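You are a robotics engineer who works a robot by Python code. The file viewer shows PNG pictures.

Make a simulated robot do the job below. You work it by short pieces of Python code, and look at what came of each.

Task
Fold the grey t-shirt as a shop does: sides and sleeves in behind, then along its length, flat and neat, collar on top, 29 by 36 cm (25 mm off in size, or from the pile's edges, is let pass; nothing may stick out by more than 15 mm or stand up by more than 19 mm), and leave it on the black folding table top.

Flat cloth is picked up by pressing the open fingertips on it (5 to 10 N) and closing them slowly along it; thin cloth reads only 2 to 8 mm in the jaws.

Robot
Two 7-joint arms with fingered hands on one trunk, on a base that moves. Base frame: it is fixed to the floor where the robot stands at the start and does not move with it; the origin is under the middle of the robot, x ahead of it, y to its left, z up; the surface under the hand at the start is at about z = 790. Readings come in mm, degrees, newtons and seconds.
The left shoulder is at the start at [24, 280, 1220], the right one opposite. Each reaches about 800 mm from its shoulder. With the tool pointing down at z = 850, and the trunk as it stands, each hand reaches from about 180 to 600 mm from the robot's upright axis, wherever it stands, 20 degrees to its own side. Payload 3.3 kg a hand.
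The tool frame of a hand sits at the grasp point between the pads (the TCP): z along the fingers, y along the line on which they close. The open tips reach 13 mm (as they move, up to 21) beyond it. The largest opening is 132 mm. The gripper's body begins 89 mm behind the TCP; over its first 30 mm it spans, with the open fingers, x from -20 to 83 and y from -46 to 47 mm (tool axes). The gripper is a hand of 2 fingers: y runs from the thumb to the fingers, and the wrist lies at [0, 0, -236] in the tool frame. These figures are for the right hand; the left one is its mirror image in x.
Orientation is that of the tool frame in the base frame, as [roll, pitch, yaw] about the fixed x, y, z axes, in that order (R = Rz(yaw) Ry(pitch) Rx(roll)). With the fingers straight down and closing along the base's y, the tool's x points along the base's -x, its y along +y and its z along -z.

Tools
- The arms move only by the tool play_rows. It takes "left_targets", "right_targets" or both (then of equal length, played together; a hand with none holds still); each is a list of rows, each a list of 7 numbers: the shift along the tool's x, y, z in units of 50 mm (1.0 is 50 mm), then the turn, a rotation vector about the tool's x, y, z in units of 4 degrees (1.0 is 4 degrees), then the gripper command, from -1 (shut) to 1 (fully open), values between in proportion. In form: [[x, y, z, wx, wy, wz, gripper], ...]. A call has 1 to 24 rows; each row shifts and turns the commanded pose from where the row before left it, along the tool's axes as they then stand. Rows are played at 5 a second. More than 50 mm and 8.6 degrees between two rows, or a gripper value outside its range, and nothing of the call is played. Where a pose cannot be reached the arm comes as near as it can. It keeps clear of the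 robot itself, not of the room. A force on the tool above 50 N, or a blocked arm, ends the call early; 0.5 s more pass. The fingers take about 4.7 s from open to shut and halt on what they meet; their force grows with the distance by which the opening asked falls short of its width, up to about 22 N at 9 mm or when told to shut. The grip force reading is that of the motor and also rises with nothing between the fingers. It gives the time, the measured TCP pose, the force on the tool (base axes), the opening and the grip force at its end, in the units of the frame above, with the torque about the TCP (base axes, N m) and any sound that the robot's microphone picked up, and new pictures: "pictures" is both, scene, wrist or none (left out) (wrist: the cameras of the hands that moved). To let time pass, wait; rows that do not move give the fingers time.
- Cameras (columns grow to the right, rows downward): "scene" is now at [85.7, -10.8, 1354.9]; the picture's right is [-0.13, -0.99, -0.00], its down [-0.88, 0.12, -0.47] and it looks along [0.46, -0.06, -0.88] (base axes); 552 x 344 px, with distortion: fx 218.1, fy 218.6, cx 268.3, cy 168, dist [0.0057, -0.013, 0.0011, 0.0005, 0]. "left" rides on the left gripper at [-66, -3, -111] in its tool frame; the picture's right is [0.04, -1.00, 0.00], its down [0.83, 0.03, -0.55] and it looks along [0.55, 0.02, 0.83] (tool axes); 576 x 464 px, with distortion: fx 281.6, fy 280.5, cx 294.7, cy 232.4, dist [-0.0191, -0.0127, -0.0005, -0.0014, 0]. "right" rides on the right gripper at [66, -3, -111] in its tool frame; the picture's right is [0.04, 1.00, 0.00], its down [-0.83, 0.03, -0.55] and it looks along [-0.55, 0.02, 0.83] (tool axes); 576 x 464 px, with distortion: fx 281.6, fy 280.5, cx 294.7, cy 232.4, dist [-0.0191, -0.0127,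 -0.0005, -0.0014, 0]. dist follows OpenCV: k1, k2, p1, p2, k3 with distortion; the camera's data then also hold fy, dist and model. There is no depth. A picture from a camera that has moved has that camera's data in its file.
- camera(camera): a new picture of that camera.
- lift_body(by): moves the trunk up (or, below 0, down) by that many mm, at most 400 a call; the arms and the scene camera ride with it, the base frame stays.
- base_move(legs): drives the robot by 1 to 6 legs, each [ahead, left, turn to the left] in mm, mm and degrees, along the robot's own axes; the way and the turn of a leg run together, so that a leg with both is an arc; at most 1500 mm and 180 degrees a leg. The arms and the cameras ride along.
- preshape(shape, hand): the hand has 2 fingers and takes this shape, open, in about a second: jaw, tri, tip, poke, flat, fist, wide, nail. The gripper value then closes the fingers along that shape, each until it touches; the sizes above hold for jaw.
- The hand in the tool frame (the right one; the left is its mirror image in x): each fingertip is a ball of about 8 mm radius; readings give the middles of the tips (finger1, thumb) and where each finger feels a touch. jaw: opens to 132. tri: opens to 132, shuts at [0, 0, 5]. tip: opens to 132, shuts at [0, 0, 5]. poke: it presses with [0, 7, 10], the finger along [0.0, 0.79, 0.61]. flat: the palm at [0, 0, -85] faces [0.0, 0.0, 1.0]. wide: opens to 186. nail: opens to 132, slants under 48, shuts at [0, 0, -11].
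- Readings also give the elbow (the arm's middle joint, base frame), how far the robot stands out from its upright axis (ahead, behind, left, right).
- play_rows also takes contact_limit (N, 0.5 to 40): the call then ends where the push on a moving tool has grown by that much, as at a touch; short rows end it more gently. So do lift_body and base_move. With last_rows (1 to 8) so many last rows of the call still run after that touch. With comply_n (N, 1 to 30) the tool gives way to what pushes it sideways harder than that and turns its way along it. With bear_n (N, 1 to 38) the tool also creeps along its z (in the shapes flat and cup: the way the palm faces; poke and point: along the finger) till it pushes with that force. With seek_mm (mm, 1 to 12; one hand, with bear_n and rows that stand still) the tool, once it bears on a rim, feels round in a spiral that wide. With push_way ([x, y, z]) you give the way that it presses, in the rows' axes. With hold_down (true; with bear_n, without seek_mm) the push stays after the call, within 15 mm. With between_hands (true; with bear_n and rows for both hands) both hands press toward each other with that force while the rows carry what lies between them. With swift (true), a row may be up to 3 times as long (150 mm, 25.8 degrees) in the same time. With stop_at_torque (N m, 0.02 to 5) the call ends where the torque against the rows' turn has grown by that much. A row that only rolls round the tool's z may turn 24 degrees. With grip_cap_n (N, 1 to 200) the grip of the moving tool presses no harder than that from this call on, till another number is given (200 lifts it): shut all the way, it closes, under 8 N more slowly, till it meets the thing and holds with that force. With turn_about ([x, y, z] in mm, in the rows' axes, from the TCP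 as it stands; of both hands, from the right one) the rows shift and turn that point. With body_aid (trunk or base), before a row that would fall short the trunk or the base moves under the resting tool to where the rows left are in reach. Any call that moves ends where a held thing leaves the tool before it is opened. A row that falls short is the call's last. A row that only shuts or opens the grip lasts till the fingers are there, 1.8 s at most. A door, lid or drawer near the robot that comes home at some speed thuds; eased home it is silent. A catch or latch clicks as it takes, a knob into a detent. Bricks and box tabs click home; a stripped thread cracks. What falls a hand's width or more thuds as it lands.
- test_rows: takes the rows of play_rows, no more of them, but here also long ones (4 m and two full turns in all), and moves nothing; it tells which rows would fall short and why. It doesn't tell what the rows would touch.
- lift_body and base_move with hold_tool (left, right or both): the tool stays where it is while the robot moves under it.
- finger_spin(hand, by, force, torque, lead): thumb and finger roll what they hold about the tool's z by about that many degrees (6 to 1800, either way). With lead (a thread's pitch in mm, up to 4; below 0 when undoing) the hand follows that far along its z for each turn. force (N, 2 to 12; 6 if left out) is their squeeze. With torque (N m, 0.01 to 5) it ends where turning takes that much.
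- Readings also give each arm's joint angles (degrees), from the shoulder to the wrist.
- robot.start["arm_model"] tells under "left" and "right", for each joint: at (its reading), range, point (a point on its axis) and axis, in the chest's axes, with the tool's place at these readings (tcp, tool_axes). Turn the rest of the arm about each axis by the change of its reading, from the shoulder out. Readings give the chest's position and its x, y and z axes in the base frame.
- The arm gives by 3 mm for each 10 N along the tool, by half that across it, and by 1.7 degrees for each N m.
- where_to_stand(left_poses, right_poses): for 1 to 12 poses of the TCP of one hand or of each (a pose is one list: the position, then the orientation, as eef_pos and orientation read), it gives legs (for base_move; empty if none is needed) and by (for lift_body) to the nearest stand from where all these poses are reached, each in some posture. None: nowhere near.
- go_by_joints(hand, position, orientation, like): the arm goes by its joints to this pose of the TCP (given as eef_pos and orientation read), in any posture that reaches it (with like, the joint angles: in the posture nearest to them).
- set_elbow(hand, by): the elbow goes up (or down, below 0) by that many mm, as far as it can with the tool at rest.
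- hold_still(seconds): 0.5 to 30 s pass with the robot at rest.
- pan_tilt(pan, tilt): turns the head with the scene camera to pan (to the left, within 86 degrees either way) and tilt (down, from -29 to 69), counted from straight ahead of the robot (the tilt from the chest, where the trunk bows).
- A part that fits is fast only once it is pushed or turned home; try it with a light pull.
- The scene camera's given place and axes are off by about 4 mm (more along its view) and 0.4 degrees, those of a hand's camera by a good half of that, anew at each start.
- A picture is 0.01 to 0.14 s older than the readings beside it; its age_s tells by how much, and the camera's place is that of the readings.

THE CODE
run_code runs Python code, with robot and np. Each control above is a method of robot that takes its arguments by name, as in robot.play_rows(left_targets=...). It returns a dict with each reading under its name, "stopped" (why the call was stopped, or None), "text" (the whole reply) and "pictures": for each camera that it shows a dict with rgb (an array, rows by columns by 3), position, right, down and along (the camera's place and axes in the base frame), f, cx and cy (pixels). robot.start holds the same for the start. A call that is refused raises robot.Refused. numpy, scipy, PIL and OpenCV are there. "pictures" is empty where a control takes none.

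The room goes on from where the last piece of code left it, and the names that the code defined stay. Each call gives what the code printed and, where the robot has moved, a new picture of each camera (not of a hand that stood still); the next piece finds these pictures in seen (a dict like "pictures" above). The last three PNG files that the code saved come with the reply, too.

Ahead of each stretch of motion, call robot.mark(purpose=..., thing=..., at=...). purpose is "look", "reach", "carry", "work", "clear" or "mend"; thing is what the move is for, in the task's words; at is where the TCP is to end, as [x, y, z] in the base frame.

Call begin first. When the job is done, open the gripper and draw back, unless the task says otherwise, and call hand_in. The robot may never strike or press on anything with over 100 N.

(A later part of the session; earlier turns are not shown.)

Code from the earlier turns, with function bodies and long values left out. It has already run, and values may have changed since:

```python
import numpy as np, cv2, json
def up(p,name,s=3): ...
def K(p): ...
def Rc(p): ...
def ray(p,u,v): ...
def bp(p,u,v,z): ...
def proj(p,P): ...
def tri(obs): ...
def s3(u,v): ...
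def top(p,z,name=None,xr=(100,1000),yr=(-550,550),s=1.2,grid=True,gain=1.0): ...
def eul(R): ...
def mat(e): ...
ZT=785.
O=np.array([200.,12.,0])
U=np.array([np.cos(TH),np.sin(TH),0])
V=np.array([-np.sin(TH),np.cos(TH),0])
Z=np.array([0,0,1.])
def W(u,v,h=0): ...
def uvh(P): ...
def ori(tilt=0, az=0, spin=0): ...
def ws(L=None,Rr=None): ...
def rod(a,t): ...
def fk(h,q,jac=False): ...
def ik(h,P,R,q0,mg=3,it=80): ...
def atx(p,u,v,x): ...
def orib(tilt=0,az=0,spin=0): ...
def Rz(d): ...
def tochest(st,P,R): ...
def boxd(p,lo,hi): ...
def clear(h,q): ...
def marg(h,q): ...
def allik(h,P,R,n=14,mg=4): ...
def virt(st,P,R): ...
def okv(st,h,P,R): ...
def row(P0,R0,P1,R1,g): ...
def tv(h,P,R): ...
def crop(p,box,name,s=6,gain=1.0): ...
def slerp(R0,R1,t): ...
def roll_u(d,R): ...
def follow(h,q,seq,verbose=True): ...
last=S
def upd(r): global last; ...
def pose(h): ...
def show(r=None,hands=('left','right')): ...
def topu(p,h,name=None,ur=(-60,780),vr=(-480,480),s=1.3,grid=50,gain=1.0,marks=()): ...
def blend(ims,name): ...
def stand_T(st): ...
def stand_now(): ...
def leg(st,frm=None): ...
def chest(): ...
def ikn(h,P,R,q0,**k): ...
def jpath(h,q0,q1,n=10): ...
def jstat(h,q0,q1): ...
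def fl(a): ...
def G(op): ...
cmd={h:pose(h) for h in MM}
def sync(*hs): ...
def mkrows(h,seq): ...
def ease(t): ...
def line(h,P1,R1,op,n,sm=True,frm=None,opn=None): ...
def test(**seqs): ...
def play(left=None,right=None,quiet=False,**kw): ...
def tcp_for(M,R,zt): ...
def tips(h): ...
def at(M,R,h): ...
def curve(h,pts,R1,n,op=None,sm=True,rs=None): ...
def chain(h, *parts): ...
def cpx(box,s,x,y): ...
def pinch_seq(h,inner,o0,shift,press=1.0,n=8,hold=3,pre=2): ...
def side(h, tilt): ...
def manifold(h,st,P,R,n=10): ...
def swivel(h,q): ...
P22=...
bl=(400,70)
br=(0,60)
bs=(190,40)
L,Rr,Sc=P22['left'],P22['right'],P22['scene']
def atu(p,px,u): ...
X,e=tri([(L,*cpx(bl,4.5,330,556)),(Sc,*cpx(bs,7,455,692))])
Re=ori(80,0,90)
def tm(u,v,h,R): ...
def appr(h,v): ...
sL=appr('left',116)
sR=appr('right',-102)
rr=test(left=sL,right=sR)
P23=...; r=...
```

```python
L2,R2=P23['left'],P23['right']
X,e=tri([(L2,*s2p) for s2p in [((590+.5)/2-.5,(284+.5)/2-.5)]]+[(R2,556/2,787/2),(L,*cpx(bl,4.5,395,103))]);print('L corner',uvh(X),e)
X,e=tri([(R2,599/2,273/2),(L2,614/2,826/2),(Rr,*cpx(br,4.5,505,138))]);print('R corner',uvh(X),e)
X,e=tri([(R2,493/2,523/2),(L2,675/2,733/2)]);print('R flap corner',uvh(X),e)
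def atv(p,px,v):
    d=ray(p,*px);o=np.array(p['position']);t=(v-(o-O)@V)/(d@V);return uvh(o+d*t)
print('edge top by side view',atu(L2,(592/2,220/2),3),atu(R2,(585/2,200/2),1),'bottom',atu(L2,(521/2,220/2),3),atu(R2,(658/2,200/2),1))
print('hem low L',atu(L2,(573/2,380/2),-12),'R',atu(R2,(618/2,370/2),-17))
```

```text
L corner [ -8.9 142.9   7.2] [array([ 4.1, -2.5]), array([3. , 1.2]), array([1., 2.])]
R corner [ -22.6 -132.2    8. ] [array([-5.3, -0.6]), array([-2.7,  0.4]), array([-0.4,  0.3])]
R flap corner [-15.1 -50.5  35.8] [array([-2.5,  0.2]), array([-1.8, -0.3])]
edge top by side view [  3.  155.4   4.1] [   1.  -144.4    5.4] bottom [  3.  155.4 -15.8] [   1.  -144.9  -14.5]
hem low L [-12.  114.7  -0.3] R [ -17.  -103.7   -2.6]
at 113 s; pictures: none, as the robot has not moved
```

```python
ydn=Re[:,1] if Re[2,1]<0 else -Re[:,1]   # from the tips' middle toward the lower tip
def low(u,v,h,op): return (W(u,v,h)-ydn*(op/2+8)-5*Re[:,2],Re,op)
def scoop(v,ue,fin):
    s=[low(-48.5+(ue+48.5)*ease(i/5),v,-15.5,36) for i in range(1,6)]
    s+=[low(ue,v,-10,32),low(ue,v,-4,28),low(ue,v,2,24),low(ue+.5,v,8,20),low((ue+fin[0])/2,v,(8+fin[1])/2+2,18),low(fin[0],v,fin[1],16)]
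    return s
sL=scoop(116,-6.5,(3,17));sR=scoop(-103,-8.5,(-5,14))
rr=test(left=sL,right=sR)
if 'every row' in rr['text']:
    robot.mark(purpose='reach',thing='grey t-shirt, hem corners',at=fl(sR[-1][0]))
    r=play(left=sL,right=sR,pictures='both');P24=r['pictures'];print(tips('left'),tips('right'))
    crop(P24['left'],(200,90,420,310),'c1.png',4.5,1.2);crop(P24['right'],(180,90,400,310),'c2.png',4.5,1.2)
```

```text
every row is in reach
left fingertips at the last pose, as now bent (base frame): [[223.0, 126.0, 792.0], [232.0, 124.0, 844.0]]
right fingertips at the last pose, as now bent (base frame): [[174.0, -87.0, 789.0], [183.0, -89.0, 841.0]]
t 115.9 stopped None base [-438.8, 140.7, -10.4] chest [-417.9, 138.6, 1077.5]
  left [ -4.9 115.7  25.9] ori [-101.7, 0.0, -101.1] F [-14.9, 3.6, -16.5] open 42.5 gf 17.6 tips [[0.5, 39.0, 6.8], [0.7, -10.7, -0.1]] q [96.9, -3.4, -140.1, 77.6, -28.1, -65.7, -12.7]
  right [  -7.7 -101.9   31.5] ori [-100.0, -0.2, -100.7] F [-0.3, -1.0, 0.3] open 11.8 gf 2.3 tips [[0.4, 7.8, 2.9], [-0.4, -11.8, 2.7]] q [97.8, -4.0, -141.5, 79.3, -32.5, -68.1, -6.9]
  ! left_touch [[-0.5, 38.9, 15.4], None]
[array([ -6.1, 115.2, -13.7]), array([ -2.8, 115. ,  36.4])] [array([  -6.2, -102.3,   23.3]), array([  -3. , -101.4,   42.7])]
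at 116 s; pictures: scene, right, left, c1.png, c2.png
```

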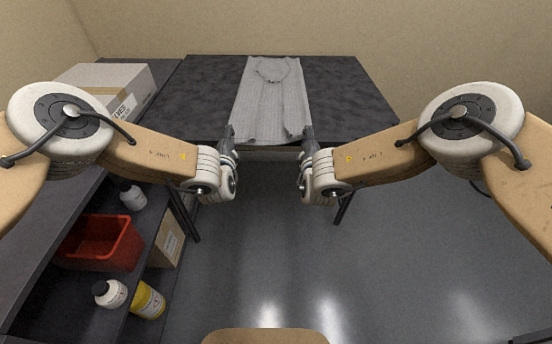

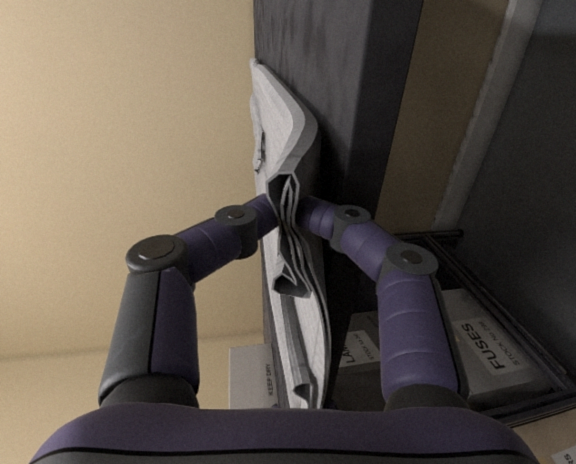

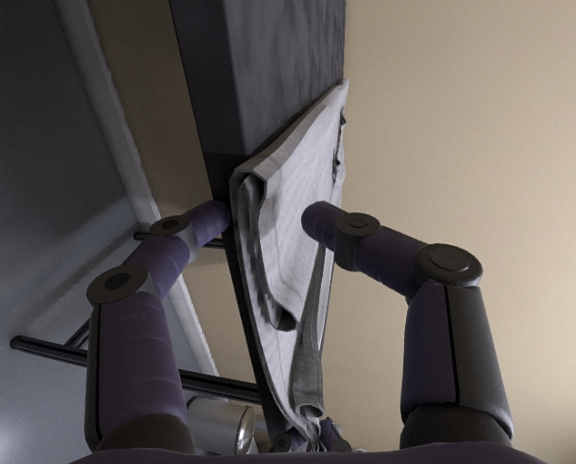

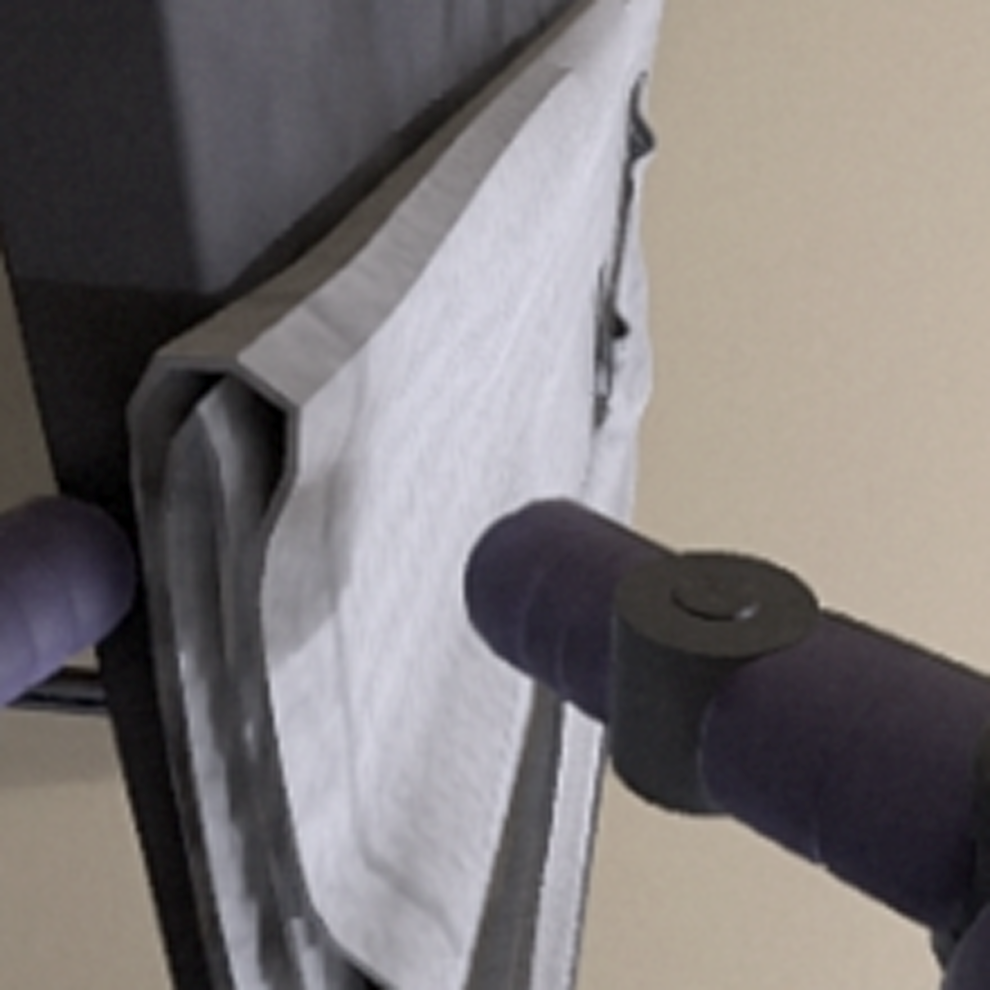

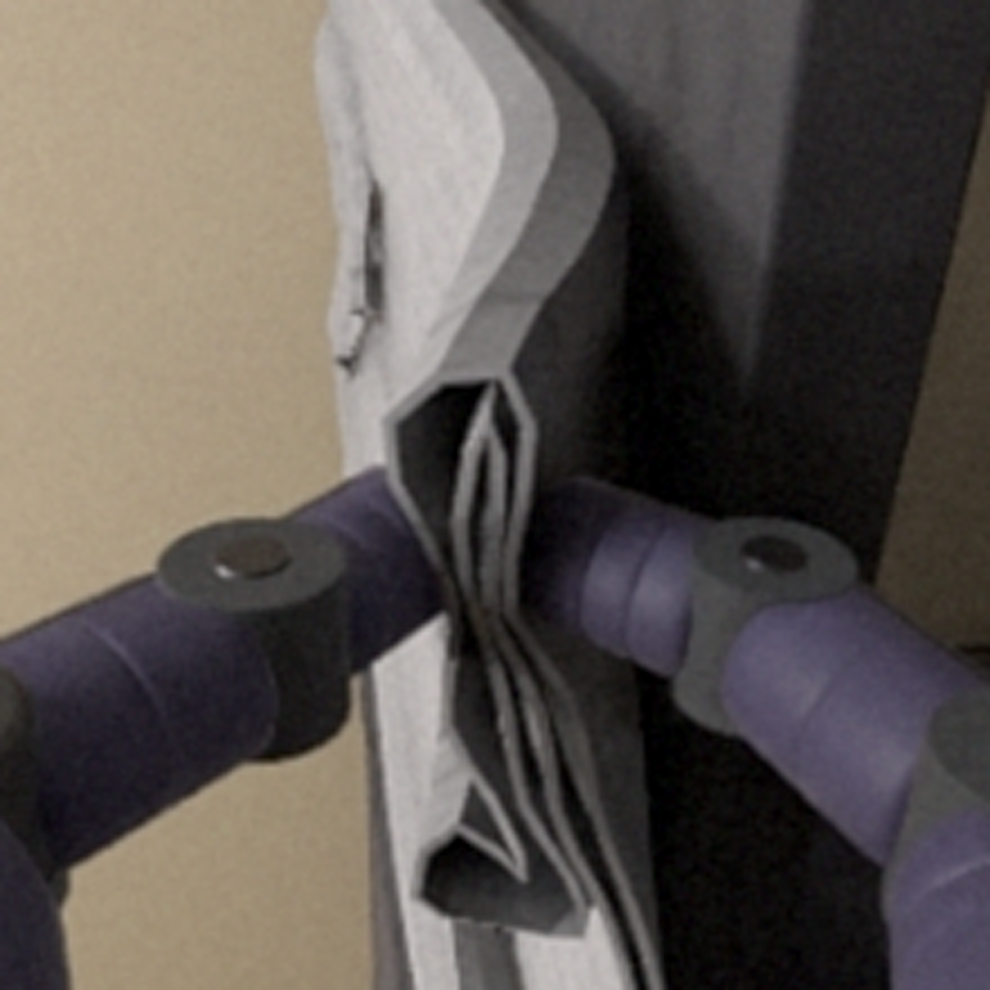

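```python
sL=line('left',low(-9,116,-12,36)[0],Re,36,5,False)
sL+=[low(-9,116,-12,36)]*1
sR=[(cmd['right'][0],Re,0)]*6
robot.mark(purpose='mend',thing='grey t-shirt, hem left corner',at=fl(sL[-1][0]))
r=play(left=sL,right=sR,pictures='both');P25=r['pictures'];print(tips('left'),tips('right'))
crop(P25['left'],(200,90,420,310),'c1.png',4.5,1.2);crop(P25['right'],(180,90,400,310),'c2.png',4.5,1.2)
```

```text
t 117.7 stopped None base [-438.6, 140.7, -10.4] chest [-416.9, 138.1, 1077.6]
  left [ -8.  115.9  13.5] ori [-100.0, -0.2, -100.8] F [0.5, 0.4, -4.1] open 37.9 gf 0.0 tips [[0.0, 28.1, 6.4], [0.9, -27.5, 3.8]] q [94.3, -4.6, -142.0, 75.8, -26.4, -68.5, -12.2]
  right [  -7.1 -102.    30.5] ori [-100.1, -0.2, -100.7] F [-0.3, -0.6, 0.2] open 7.7 gf 22.4 tips [[0.8, 6.8, 2.7], [-0.2, -9.7, 3.3]] q [97.7, -4.0, -141.5, 79.2, -32.5, -68.2, -6.9]
  ! left_touch [[0.7, 27.9, 14.9], None]
[array([ -6.5, 115.8, -15.3]), array([  0.6, 115.1,  39.9])] [array([  -5.7, -102.8,   23.3]), array([  -2.2, -101.7,   39.5])]
at 118 s; pictures: scene, right, left, c1.png, c2.png
```

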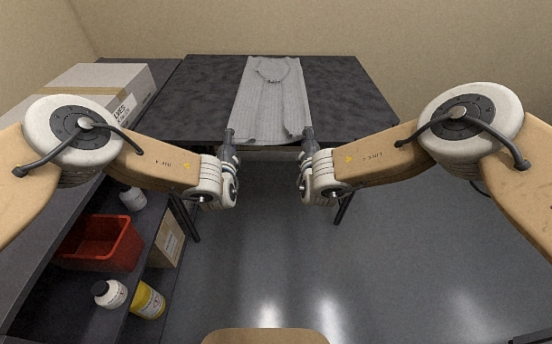

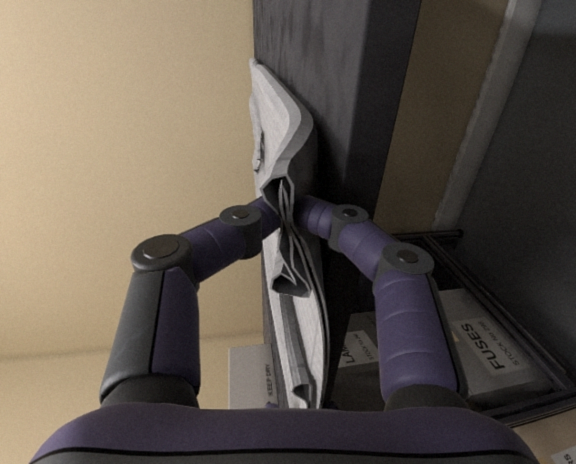

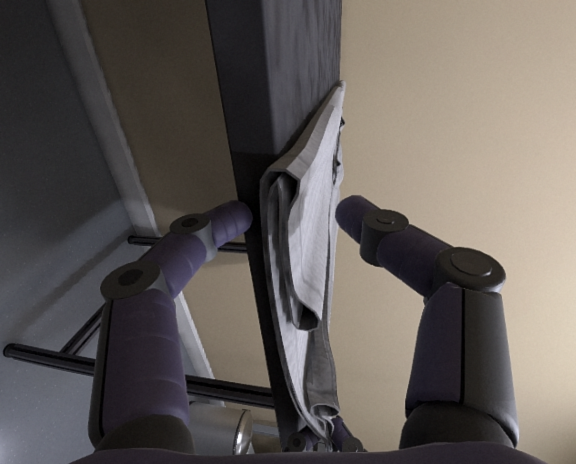

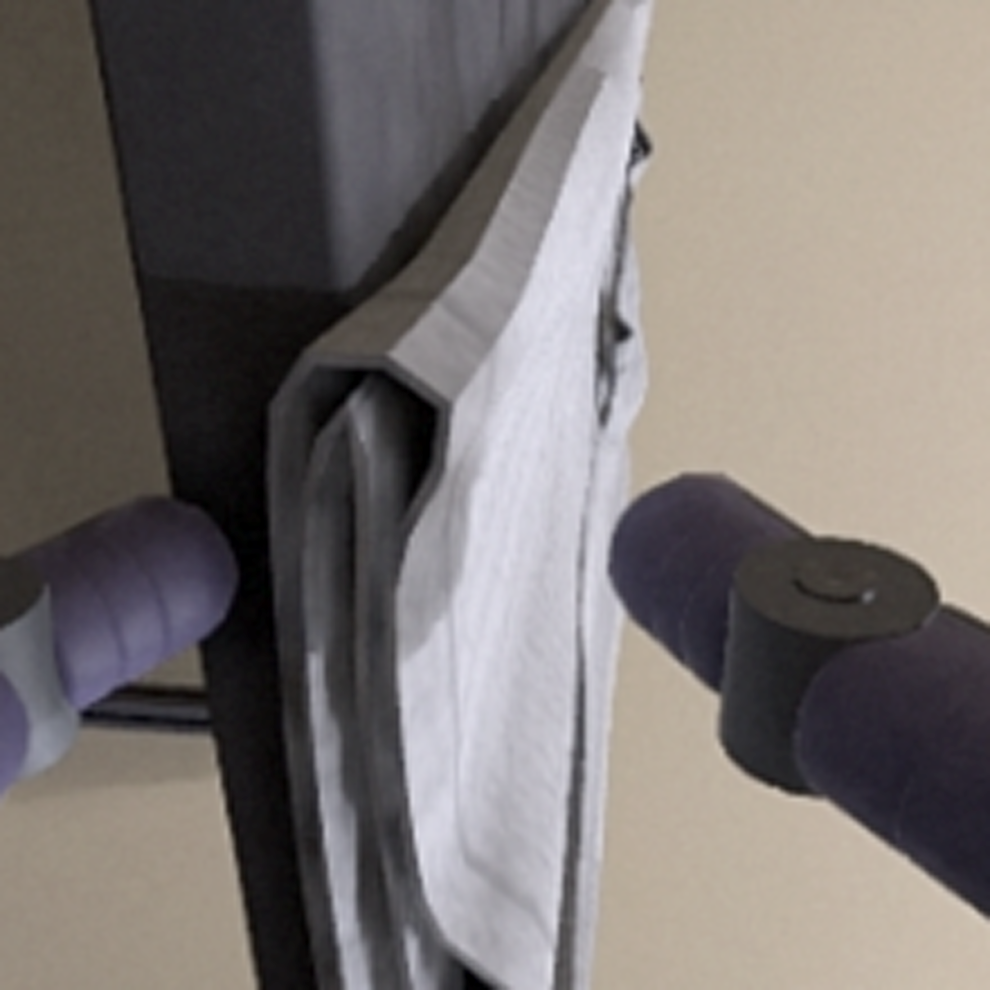

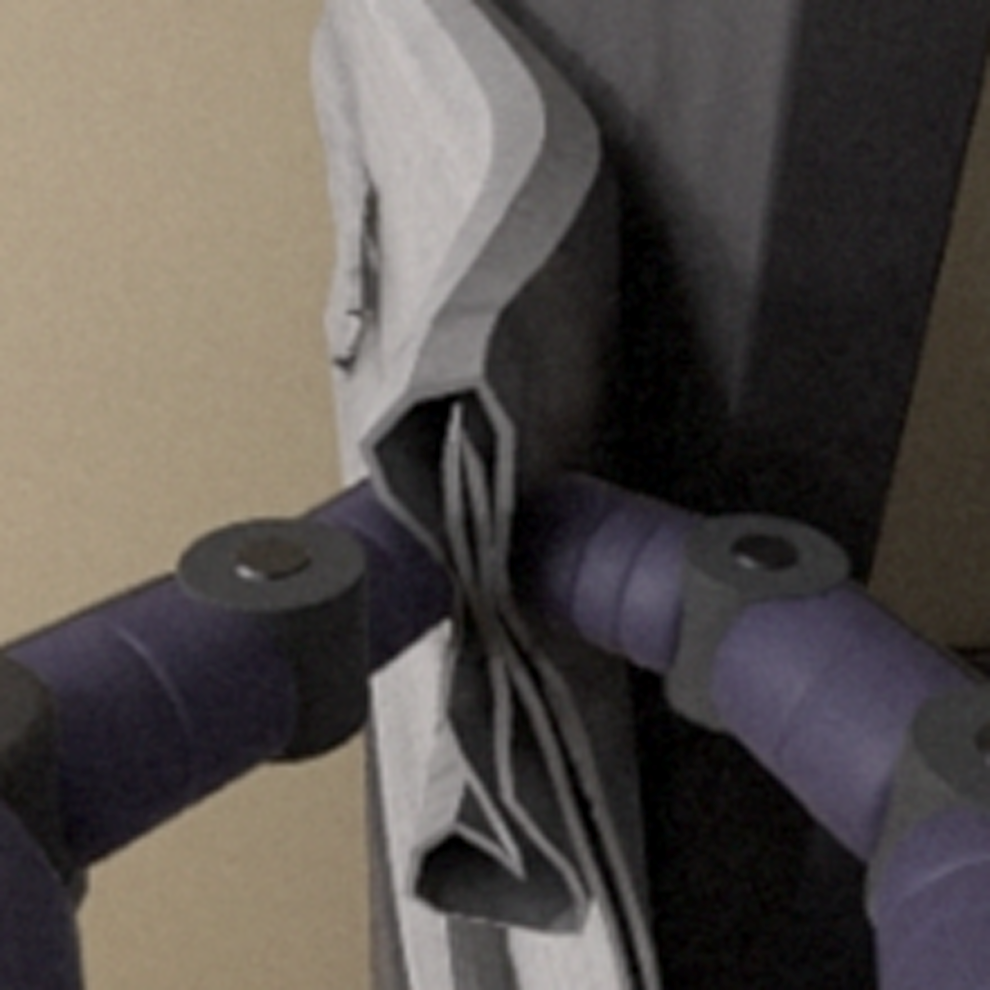

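```python
Pr=cmd['right'][0]
sR=line('right',Pr-U*14-Z*6,None,0,4,True);sR+=[sR[-1]]*5
sL=[low(-12,116,-14,36),low(-13.5,116,-14,36),low(-13.5,116,-14,36),low(-13.5,116,-12,35),low(-13.5,116,-7,32),low(-13.5,116,-1,29),low(-13.5,116,4,26),low(-13.5,116,8,23),low(-13.5,116,10,22)]
robot.mark(purpose='reach',thing='grey t-shirt, hem left corner',at=fl(sL[-1][0]))
r=play(left=sL,right=sR,pictures='both',contact_limit=8);P26=r['pictures'];print(tips('left'),tips('right'))
crop(P26['left'],(200,90,420,310),'c1.png',4.5,1.2);crop(P26['right'],(180,90,400,310),'c2.png',4.5,1.2)
```

```text
t 120.0 stopped None base [-438.7, 140.7, -10.4] chest [-417.8, 138.3, 1077.7]
  left [-14.6 115.8  29.1] ori [-100.0, -0.2, -100.9] F [-1.2, 0.8, 1.4] open 21.1 gf 0.0 tips [[0.0, 19.0, 5.4], [-0.6, -19.1, 5.1]] q [96.3, -2.6, -139.0, 80.1, -29.0, -70.2, -12.4]
  right [ -21.2 -102.1   24.4] ori [-100.0, -0.2, -100.7] F [0.3, -0.9, 0.6] open 7.7 gf 21.8 tips [[0.8, 6.8, 2.7], [-0.2, -9.7, 3.3]] q [96.5, -3.1, -139.9, 81.7, -34.2, -71.4, -6.5]
[array([-12.5, 115.8,   9.5]), array([ -6.2, 116.5,  47. ])] [array([ -19.7, -103. ,   17.2]), array([ -16.2, -101.9,   33.4])]
at 120 s; pictures: scene, right, left, c1.png, c2.png
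```

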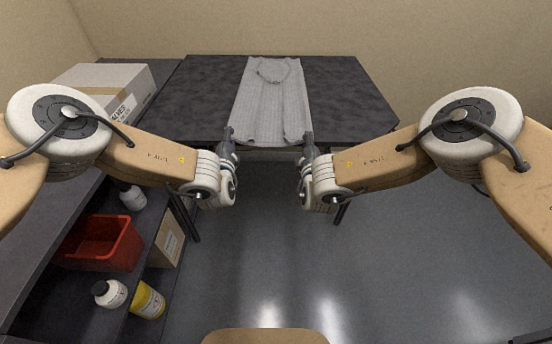

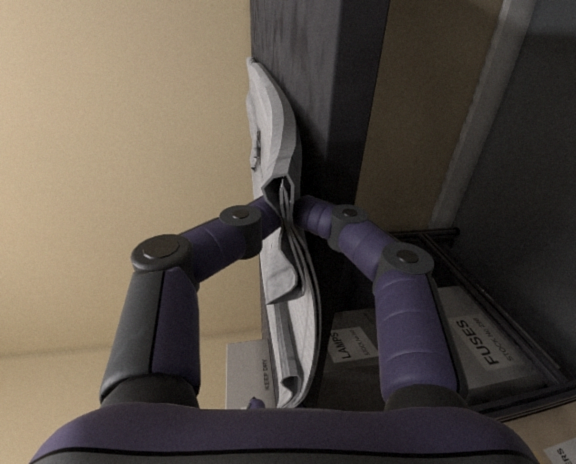

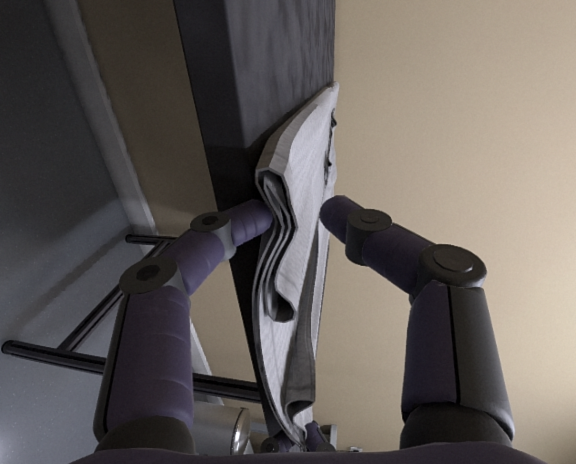

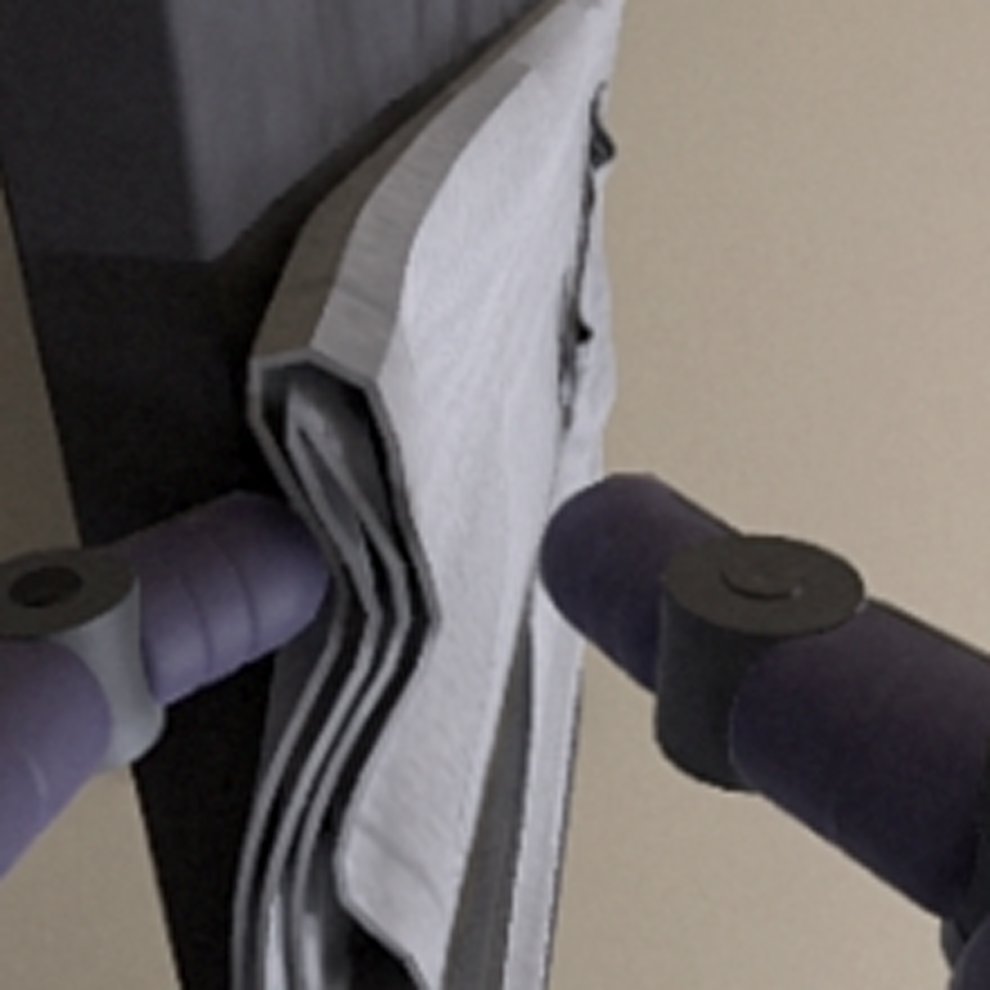

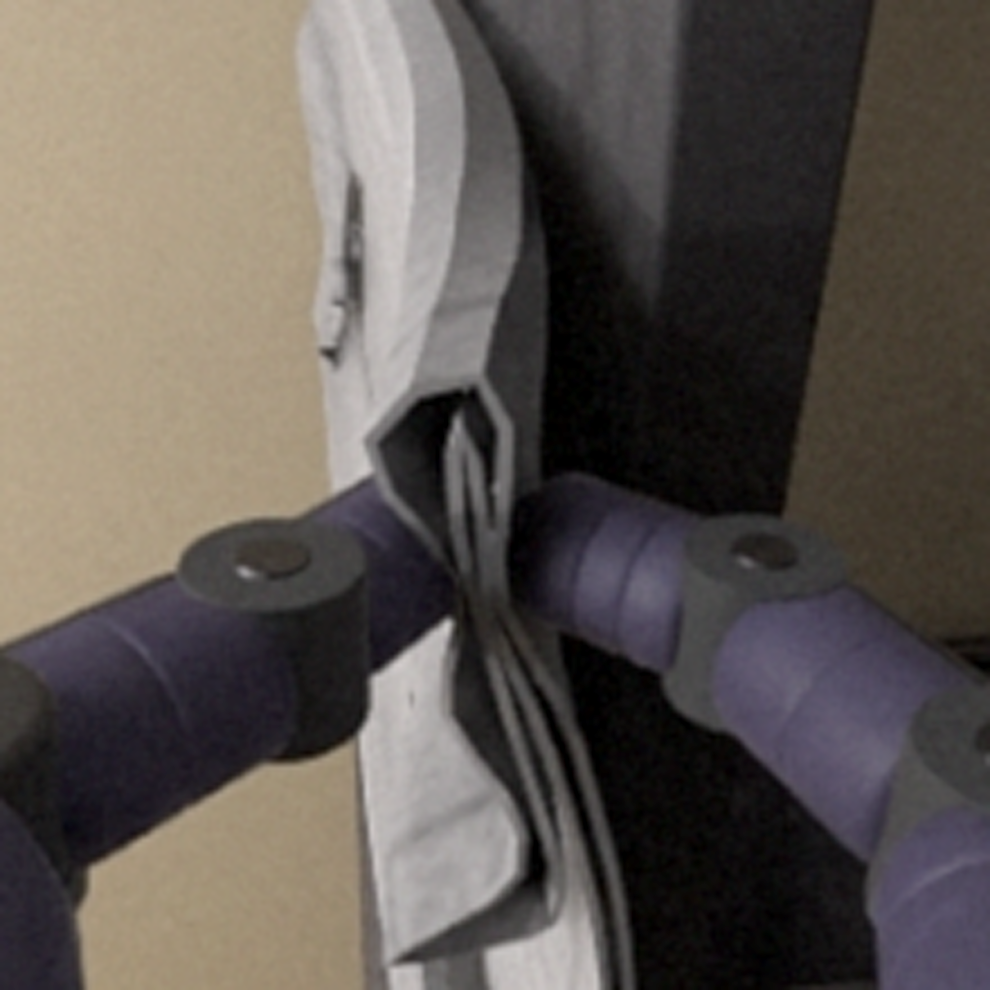

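```python
def tool_pt(h,p,px,x):
    P,R=pose(h);o=R.T@(p['position']-P);d=R.T@ray(p,*px);return o+d*(x-o[0])/d[0]
for x in (24,28,32):
    print(x,'L corner',tool_pt('left',P26['left'],cpx((200,90),4.5,305,350),-x),'R corner',tool_pt('right',P26['right'],cpx((180,90),4.5,450,382),x))
print('L kink over finger',tool_pt('left',P26['left'],cpx((200,90),4.5,435,620),0),'R pinch',tool_pt('right',P26['right'],cpx((180,90),4.5,480,600),0))
print('tips in pic L',tool_pt('left',P26['left'],cpx((200,90),4.5,260,560),0),tool_pt('left',P26['left'],cpx((200,90),4.5,610,545),0),'R',tool_pt('right',P26['right'],cpx((180,90),4.5,570,550),0))
topu(P26['scene'],10,'t1.png',(-100,760),(-240,240),1.2,50)
```

```text
24 L corner [-24.   10.4   6.4] R corner [24.  -7.1 -6.5]
28 L corner [-28.    9.1  -4.5] R corner [ 28.   -6.8 -16.4]
32 L corner [-32.    7.9 -15.4] R corner [ 32.   -6.4 -26.2]
L kink over finger [ 0.  -1.2 -5.3] R pinch [ 0.  -4.  -3.7]
tips in pic L [ 0.  17.6  8.1] [  0.  -20.2   8.7] R [0.  5.3 7.2]
at 120 s; pictures: t1.png
```

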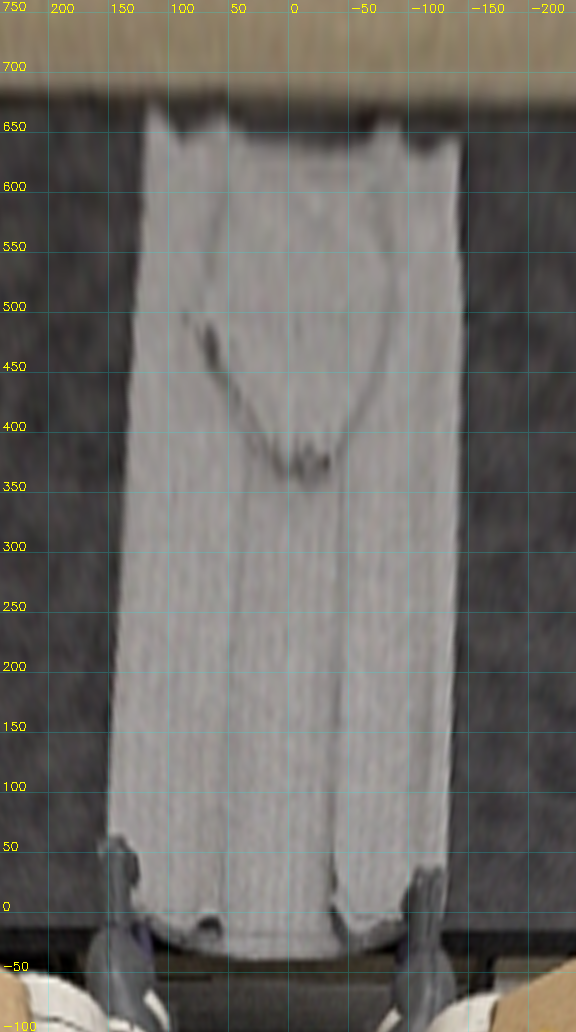

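```python
sL=line('left',W(-12.5,116,25),None,0,5,False);sL+=[sL[-1]]*3
robot.mark(purpose='work',thing='grey t-shirt, grip the hem',at=fl(sL[-1][0]))
r=play(left=sL);print(tips('left'))
Rp=ori(25,0,90)
def pull(h,v,du): return curve(h,[W(-75+du,v,50),W(-145+du,v,100),W(-215+du,v,160)],Rp,18)
sL=pull('left',113,0);sR=pull('right',-105,0)
rr=test(left=sL,right=sR)
if 'every row' in rr['text'] and last['left_opening']<12 and last['left_grasp_force']>15:
    robot.mark(purpose='work',thing='grey t-shirt, draw nearer by the hem',at=fl(sR[-1][0]))
    r=play(left=sL,right=sR,pictures='both');P27=r['pictures']
    topu(P27['scene'],8,'t1.png',(-100,760),(-240,240),1.2,50)
    blend([topu(P27[k],8,None,(-40,560),(-200,200),1.6,20) for k in ('left','right')],'t2.png')
```

```text
t 122.5 stopped None base [-438.7, 140.7, -10.4] chest [-417.8, 138.3, 1077.7]
  left [-12.9 115.6  24.9] ori [-99.9, -0.1, -100.9] F [-1.1, 1.1, 1.2] open 10.8 gf 22.0 tips [[-0.4, 7.7, 2.8], [-0.6, -9.2, 1.4]] q [95.8, -3.2, -139.8, 78.9, -28.2, -69.7, -12.5]
  ! left_mean force [-1.21, 1.16, 1.39]
  ! right_mean force [0.05, -0.91, 0.43]
[array([-11.5, 116. ,  16.8]), array([ -9.9, 116.3,  33.7])]
every row is in reach
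left fingertips at the last pose, as now bent (base frame): [[4.0, 165.0, 939.0], [19.0, 162.0, 947.0]]
right fingertips at the last pose, as now bent (base frame): [[-36.0, -49.0, 939.0], [-21.0, -52.0, 946.0]]
t 126.8 stopped None base [-438.7, 140.7, -10.4] chest [-418.8, 138.4, 1077.6]
  left [-215.1  112.7  160.7] ori [-155.0, -0.1, -100.8] F [-0.1, -0.1, -0.1] open 9.6 gf 21.7 tips [[-0.1, 8.7, 4.1], [0.1, -8.1, 1.9]] q [136.4, 8.7, -107.2, 108.7, -70.7, 11.4, 9.2]
  right [-215.5 -104.1  159.9] ori [-154.9, 0.0, -100.9] F [0.0, -0.1, -0.5] open 7.4 gf 22.0 tips [[0.1, 7.5, 4.1], [-0.2, -9.7, 3.3]] q [137.7, 10.1, -109.0, 110.9, -69.2, 11.5, 10.2]
at 127 s; pictures: scene, right, left, t1.png, t2.png
```

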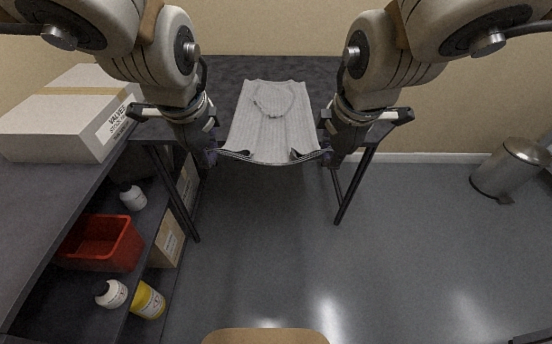

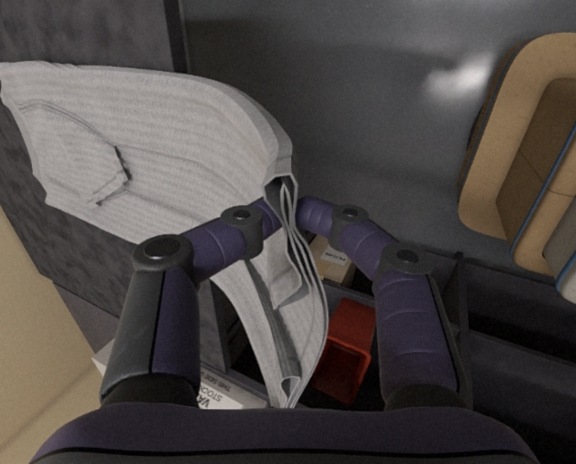

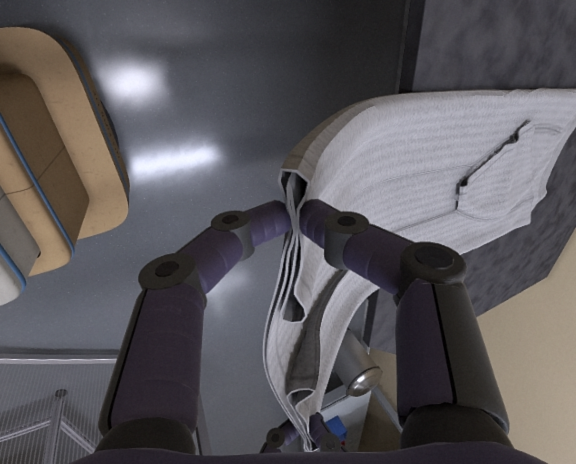

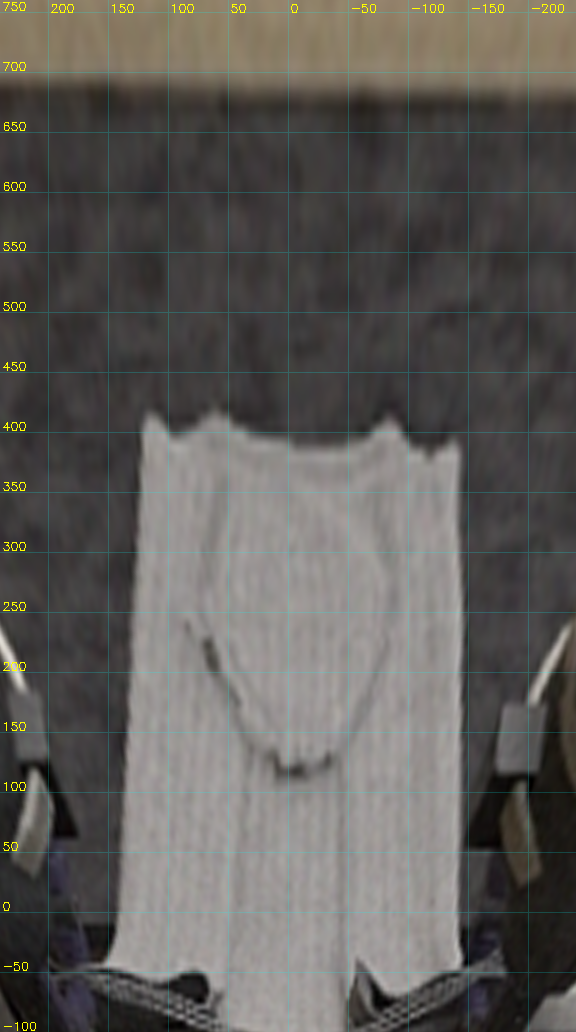

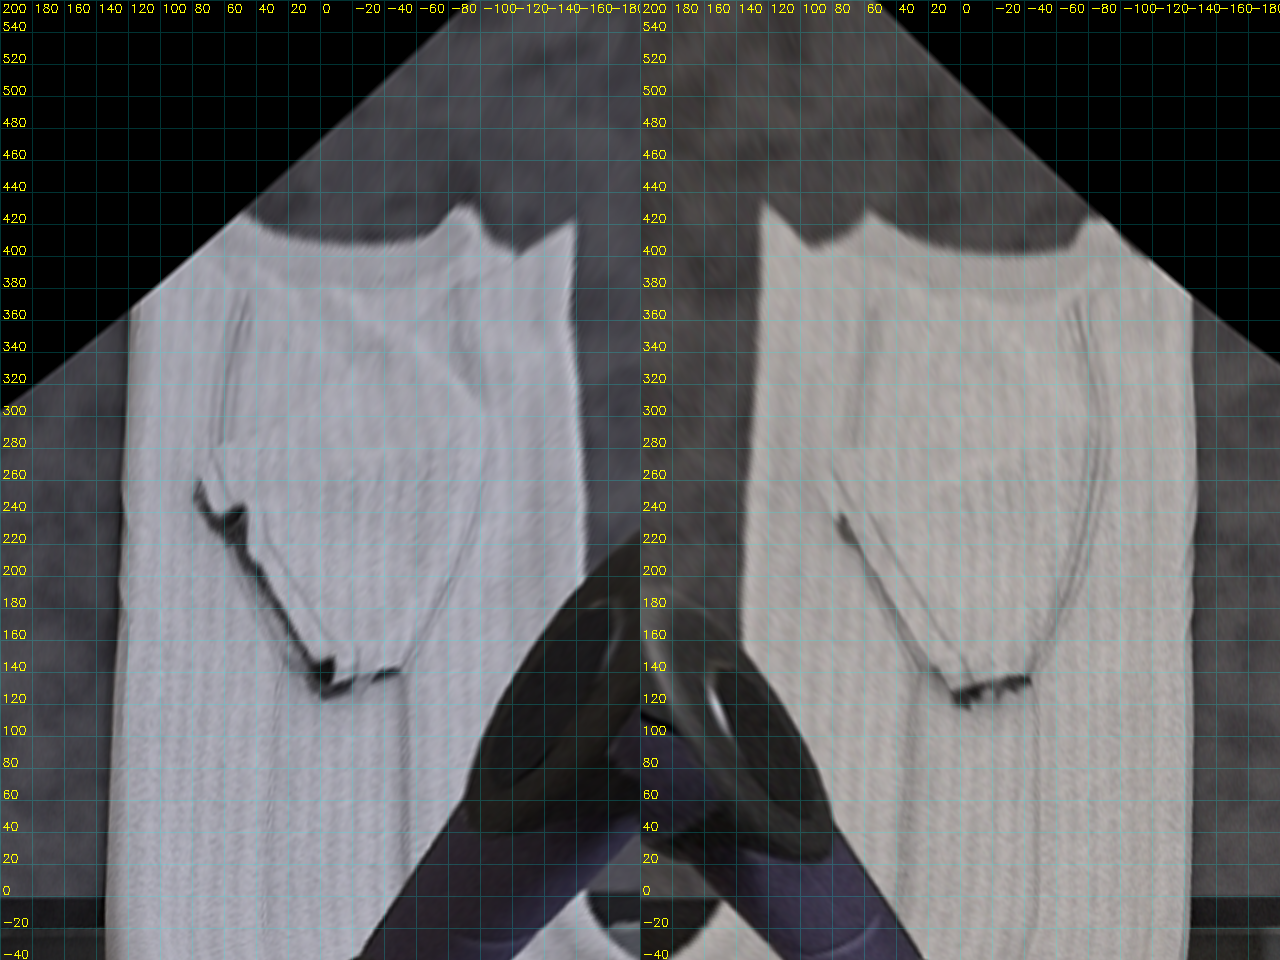

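```python
Rp=ori(18,0,90)
sL=line('left',W(-283,111,228),Rp,0,8);sR=line('right',W(-285,-106.5,228),Rp,0,8)
rr=test(left=sL,right=sR)
if 'every row' in rr['text']:
    robot.mark(purpose='work',thing='grey t-shirt, draw nearer by the hem',at=fl(sR[-1][0]))
    r=play(left=sL,right=sR,pictures='both');P28=r['pictures']
    blend([topu(P28[k],8,None,(-60,420),(-200,200),1.6,20) for k in ('left','right')],'t2.png')
```

```text
every row is in reach
left fingertips at the last pose, as now bent (base frame): [[-64.0, 176.0, 1006.0], [-49.0, 173.0, 1014.0]]
right fingertips at the last pose, as now bent (base frame): [[-105.0, -37.0, 1007.0], [-90.0, -40.0, 1013.0]]
t 129.4 stopped None base [-438.7, 140.7, -10.4] chest [-419.4, 138.5, 1077.0]
  left [-283.2  111.4  228.2] ori [-162.0, 0.0, -100.7] F [-0.8, -0.4, 0.0] open 9.4 gf 22.3 tips [[-0.1, 8.7, 4.1], [0.1, -8.1, 1.9]] q [148.9, 10.3, -101.6, 109.6, -72.7, 32.3, 10.3]
  right [-285.5 -105.6  228. ] ori [-161.8, 0.2, -100.8] F [0.3, -0.2, -0.5] open 7.4 gf 21.9 tips [[0.1, 7.5, 4.1], [-0.2, -9.7, 3.3]] q [150.8, 12.8, -103.2, 112.9, -70.7, 32.6, 11.7]
at 129 s; pictures: scene, right, left, t2.png
```

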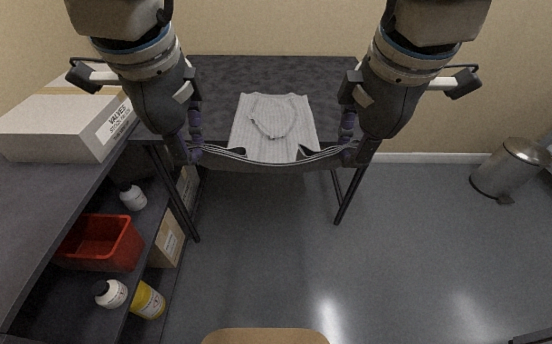

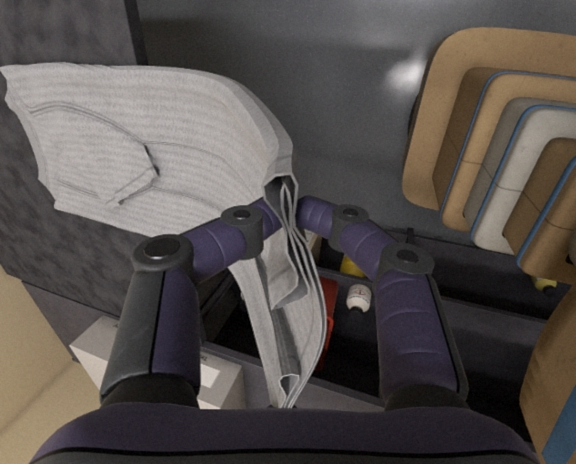

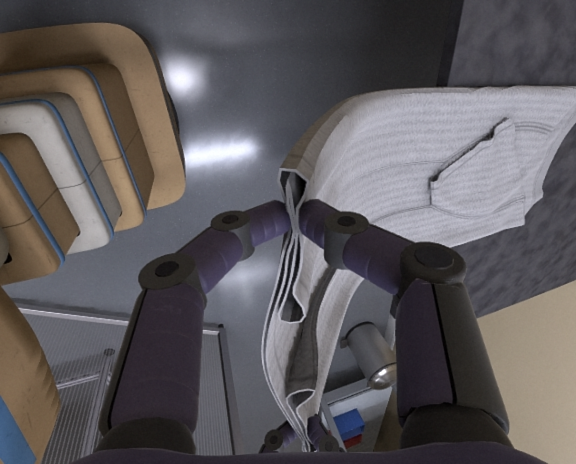

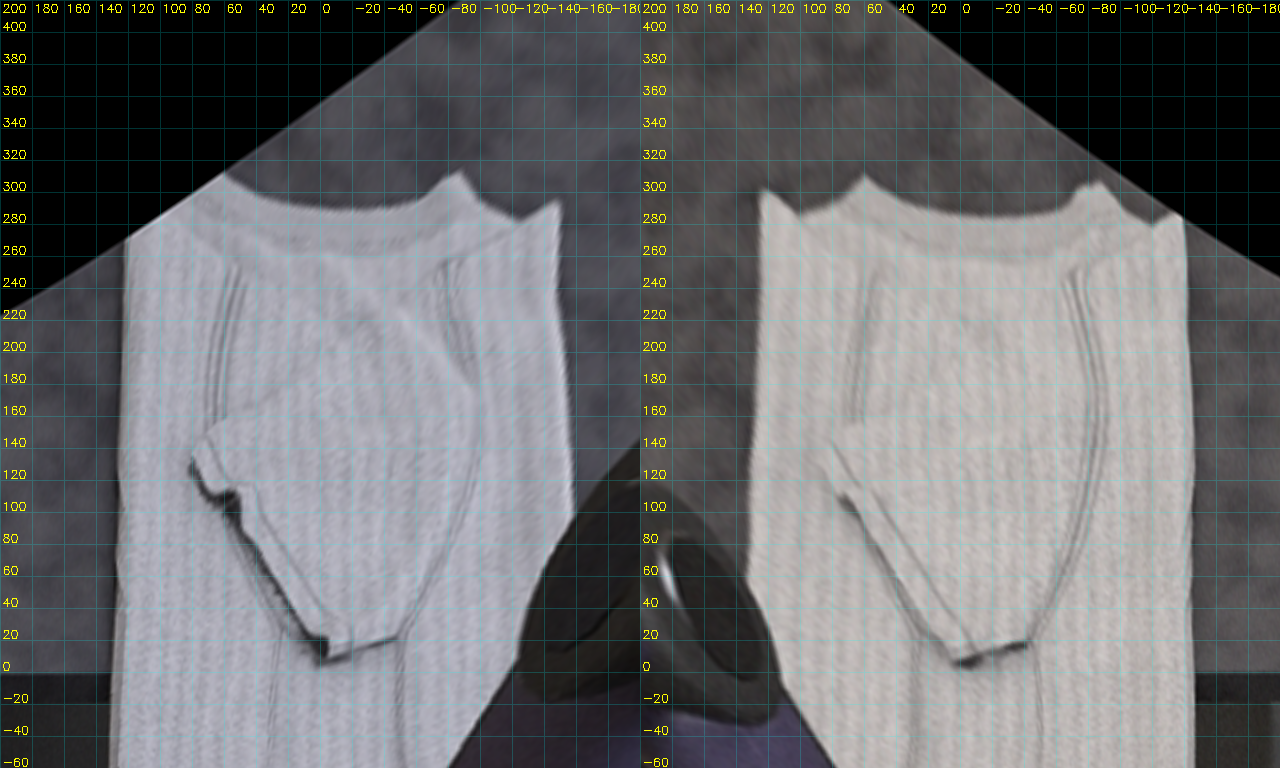

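```python
Rp=ori(16,0,90)
sL=line('left',W(-205,104,300),Rp,0,8);sR=line('right',W(-207,-113.5,300),Rp,0,8)
rr=test(left=sL,right=sR)
if 'every row' in rr['text']:
    robot.mark(purpose='work',thing='grey t-shirt, fold the hem up to the collar',at=fl(W(10,-113,300)))
    r=play(left=sL,right=sR)
    s0=stand_now();r=upd(robot.base_move(legs=[leg((s0[0]+218,s0[1],s0[2],-140))]));show();print(np.array(stand_now()));sync()
    P29={k:robot.camera(camera=k)['pictures'][k] for k in ('scene','left','right')}
    blend([topu(P29[k],8,None,(-60,420),(-200,200),1.6,20) for k in ('left','right')],'t2.png')
```

```text
every row is in reach
left fingertips at the last pose, as now bent (base frame): [[11.0, 154.0, 1079.0], [26.0, 151.0, 1085.0]]
right fingertips at the last pose, as now bent (base frame): [[-30.0, -58.0, 1079.0], [-15.0, -61.0, 1085.0]]
t 132.7 stopped None base [-438.7, 140.7, -10.4] chest [-419.2, 138.2, 1077.5]
  left [-204.9  103.7  300.6] ori [-163.8, 0.0, -100.7] F [-0.3, -0.5, 0.1] open 9.4 gf 21.2 tips [[-0.1, 8.7, 4.1], [0.1, -8.1, 1.9]] q [154.5, -4.4, -122.4, 71.5, -71.8, 52.5, -18.7]
  right [-207.9 -112.9  299.2] ori [-164.1, 0.0, -100.9] F [0.6, -0.2, -0.6] open 7.4 gf 21.2 tips [[0.1, 7.5, 4.1], [-0.2, -9.7, 3.3]] q [155.9, 0.9, -123.0, 77.8, -70.5, 51.1, -17.7]
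t 135.3 stopped None base [-225.9, 98.3, -10.8] chest [-207.5, 97.3, 1077.5]
  left [ 10.6 104.2 299.6] ori [-163.8, 0.0, -100.7] F [-0.3, -0.7, -0.2] open 9.4 gf 22.1 tips [[-0.1, 8.7, 4.1], [0.1, -8.1, 1.9]] q [154.5, -4.2, -122.4, 71.7, -71.8, 52.4, -18.6]
  right [   8.4 -113.   298.8] ori [-164.2, -0.1, -100.9] F [0.6, -0.2, -0.4] open 7.4 gf 21.9 tips [[0.1, 7.5, 4.1], [-0.2, -9.7, 3.3]] q [155.9, 0.7, -123.2, 77.5, -70.5, 51.3, -17.9]
[-434.5    4.2    0.1 -141.8]
at 136 s; pictures: scene, right, left, t2.png
```

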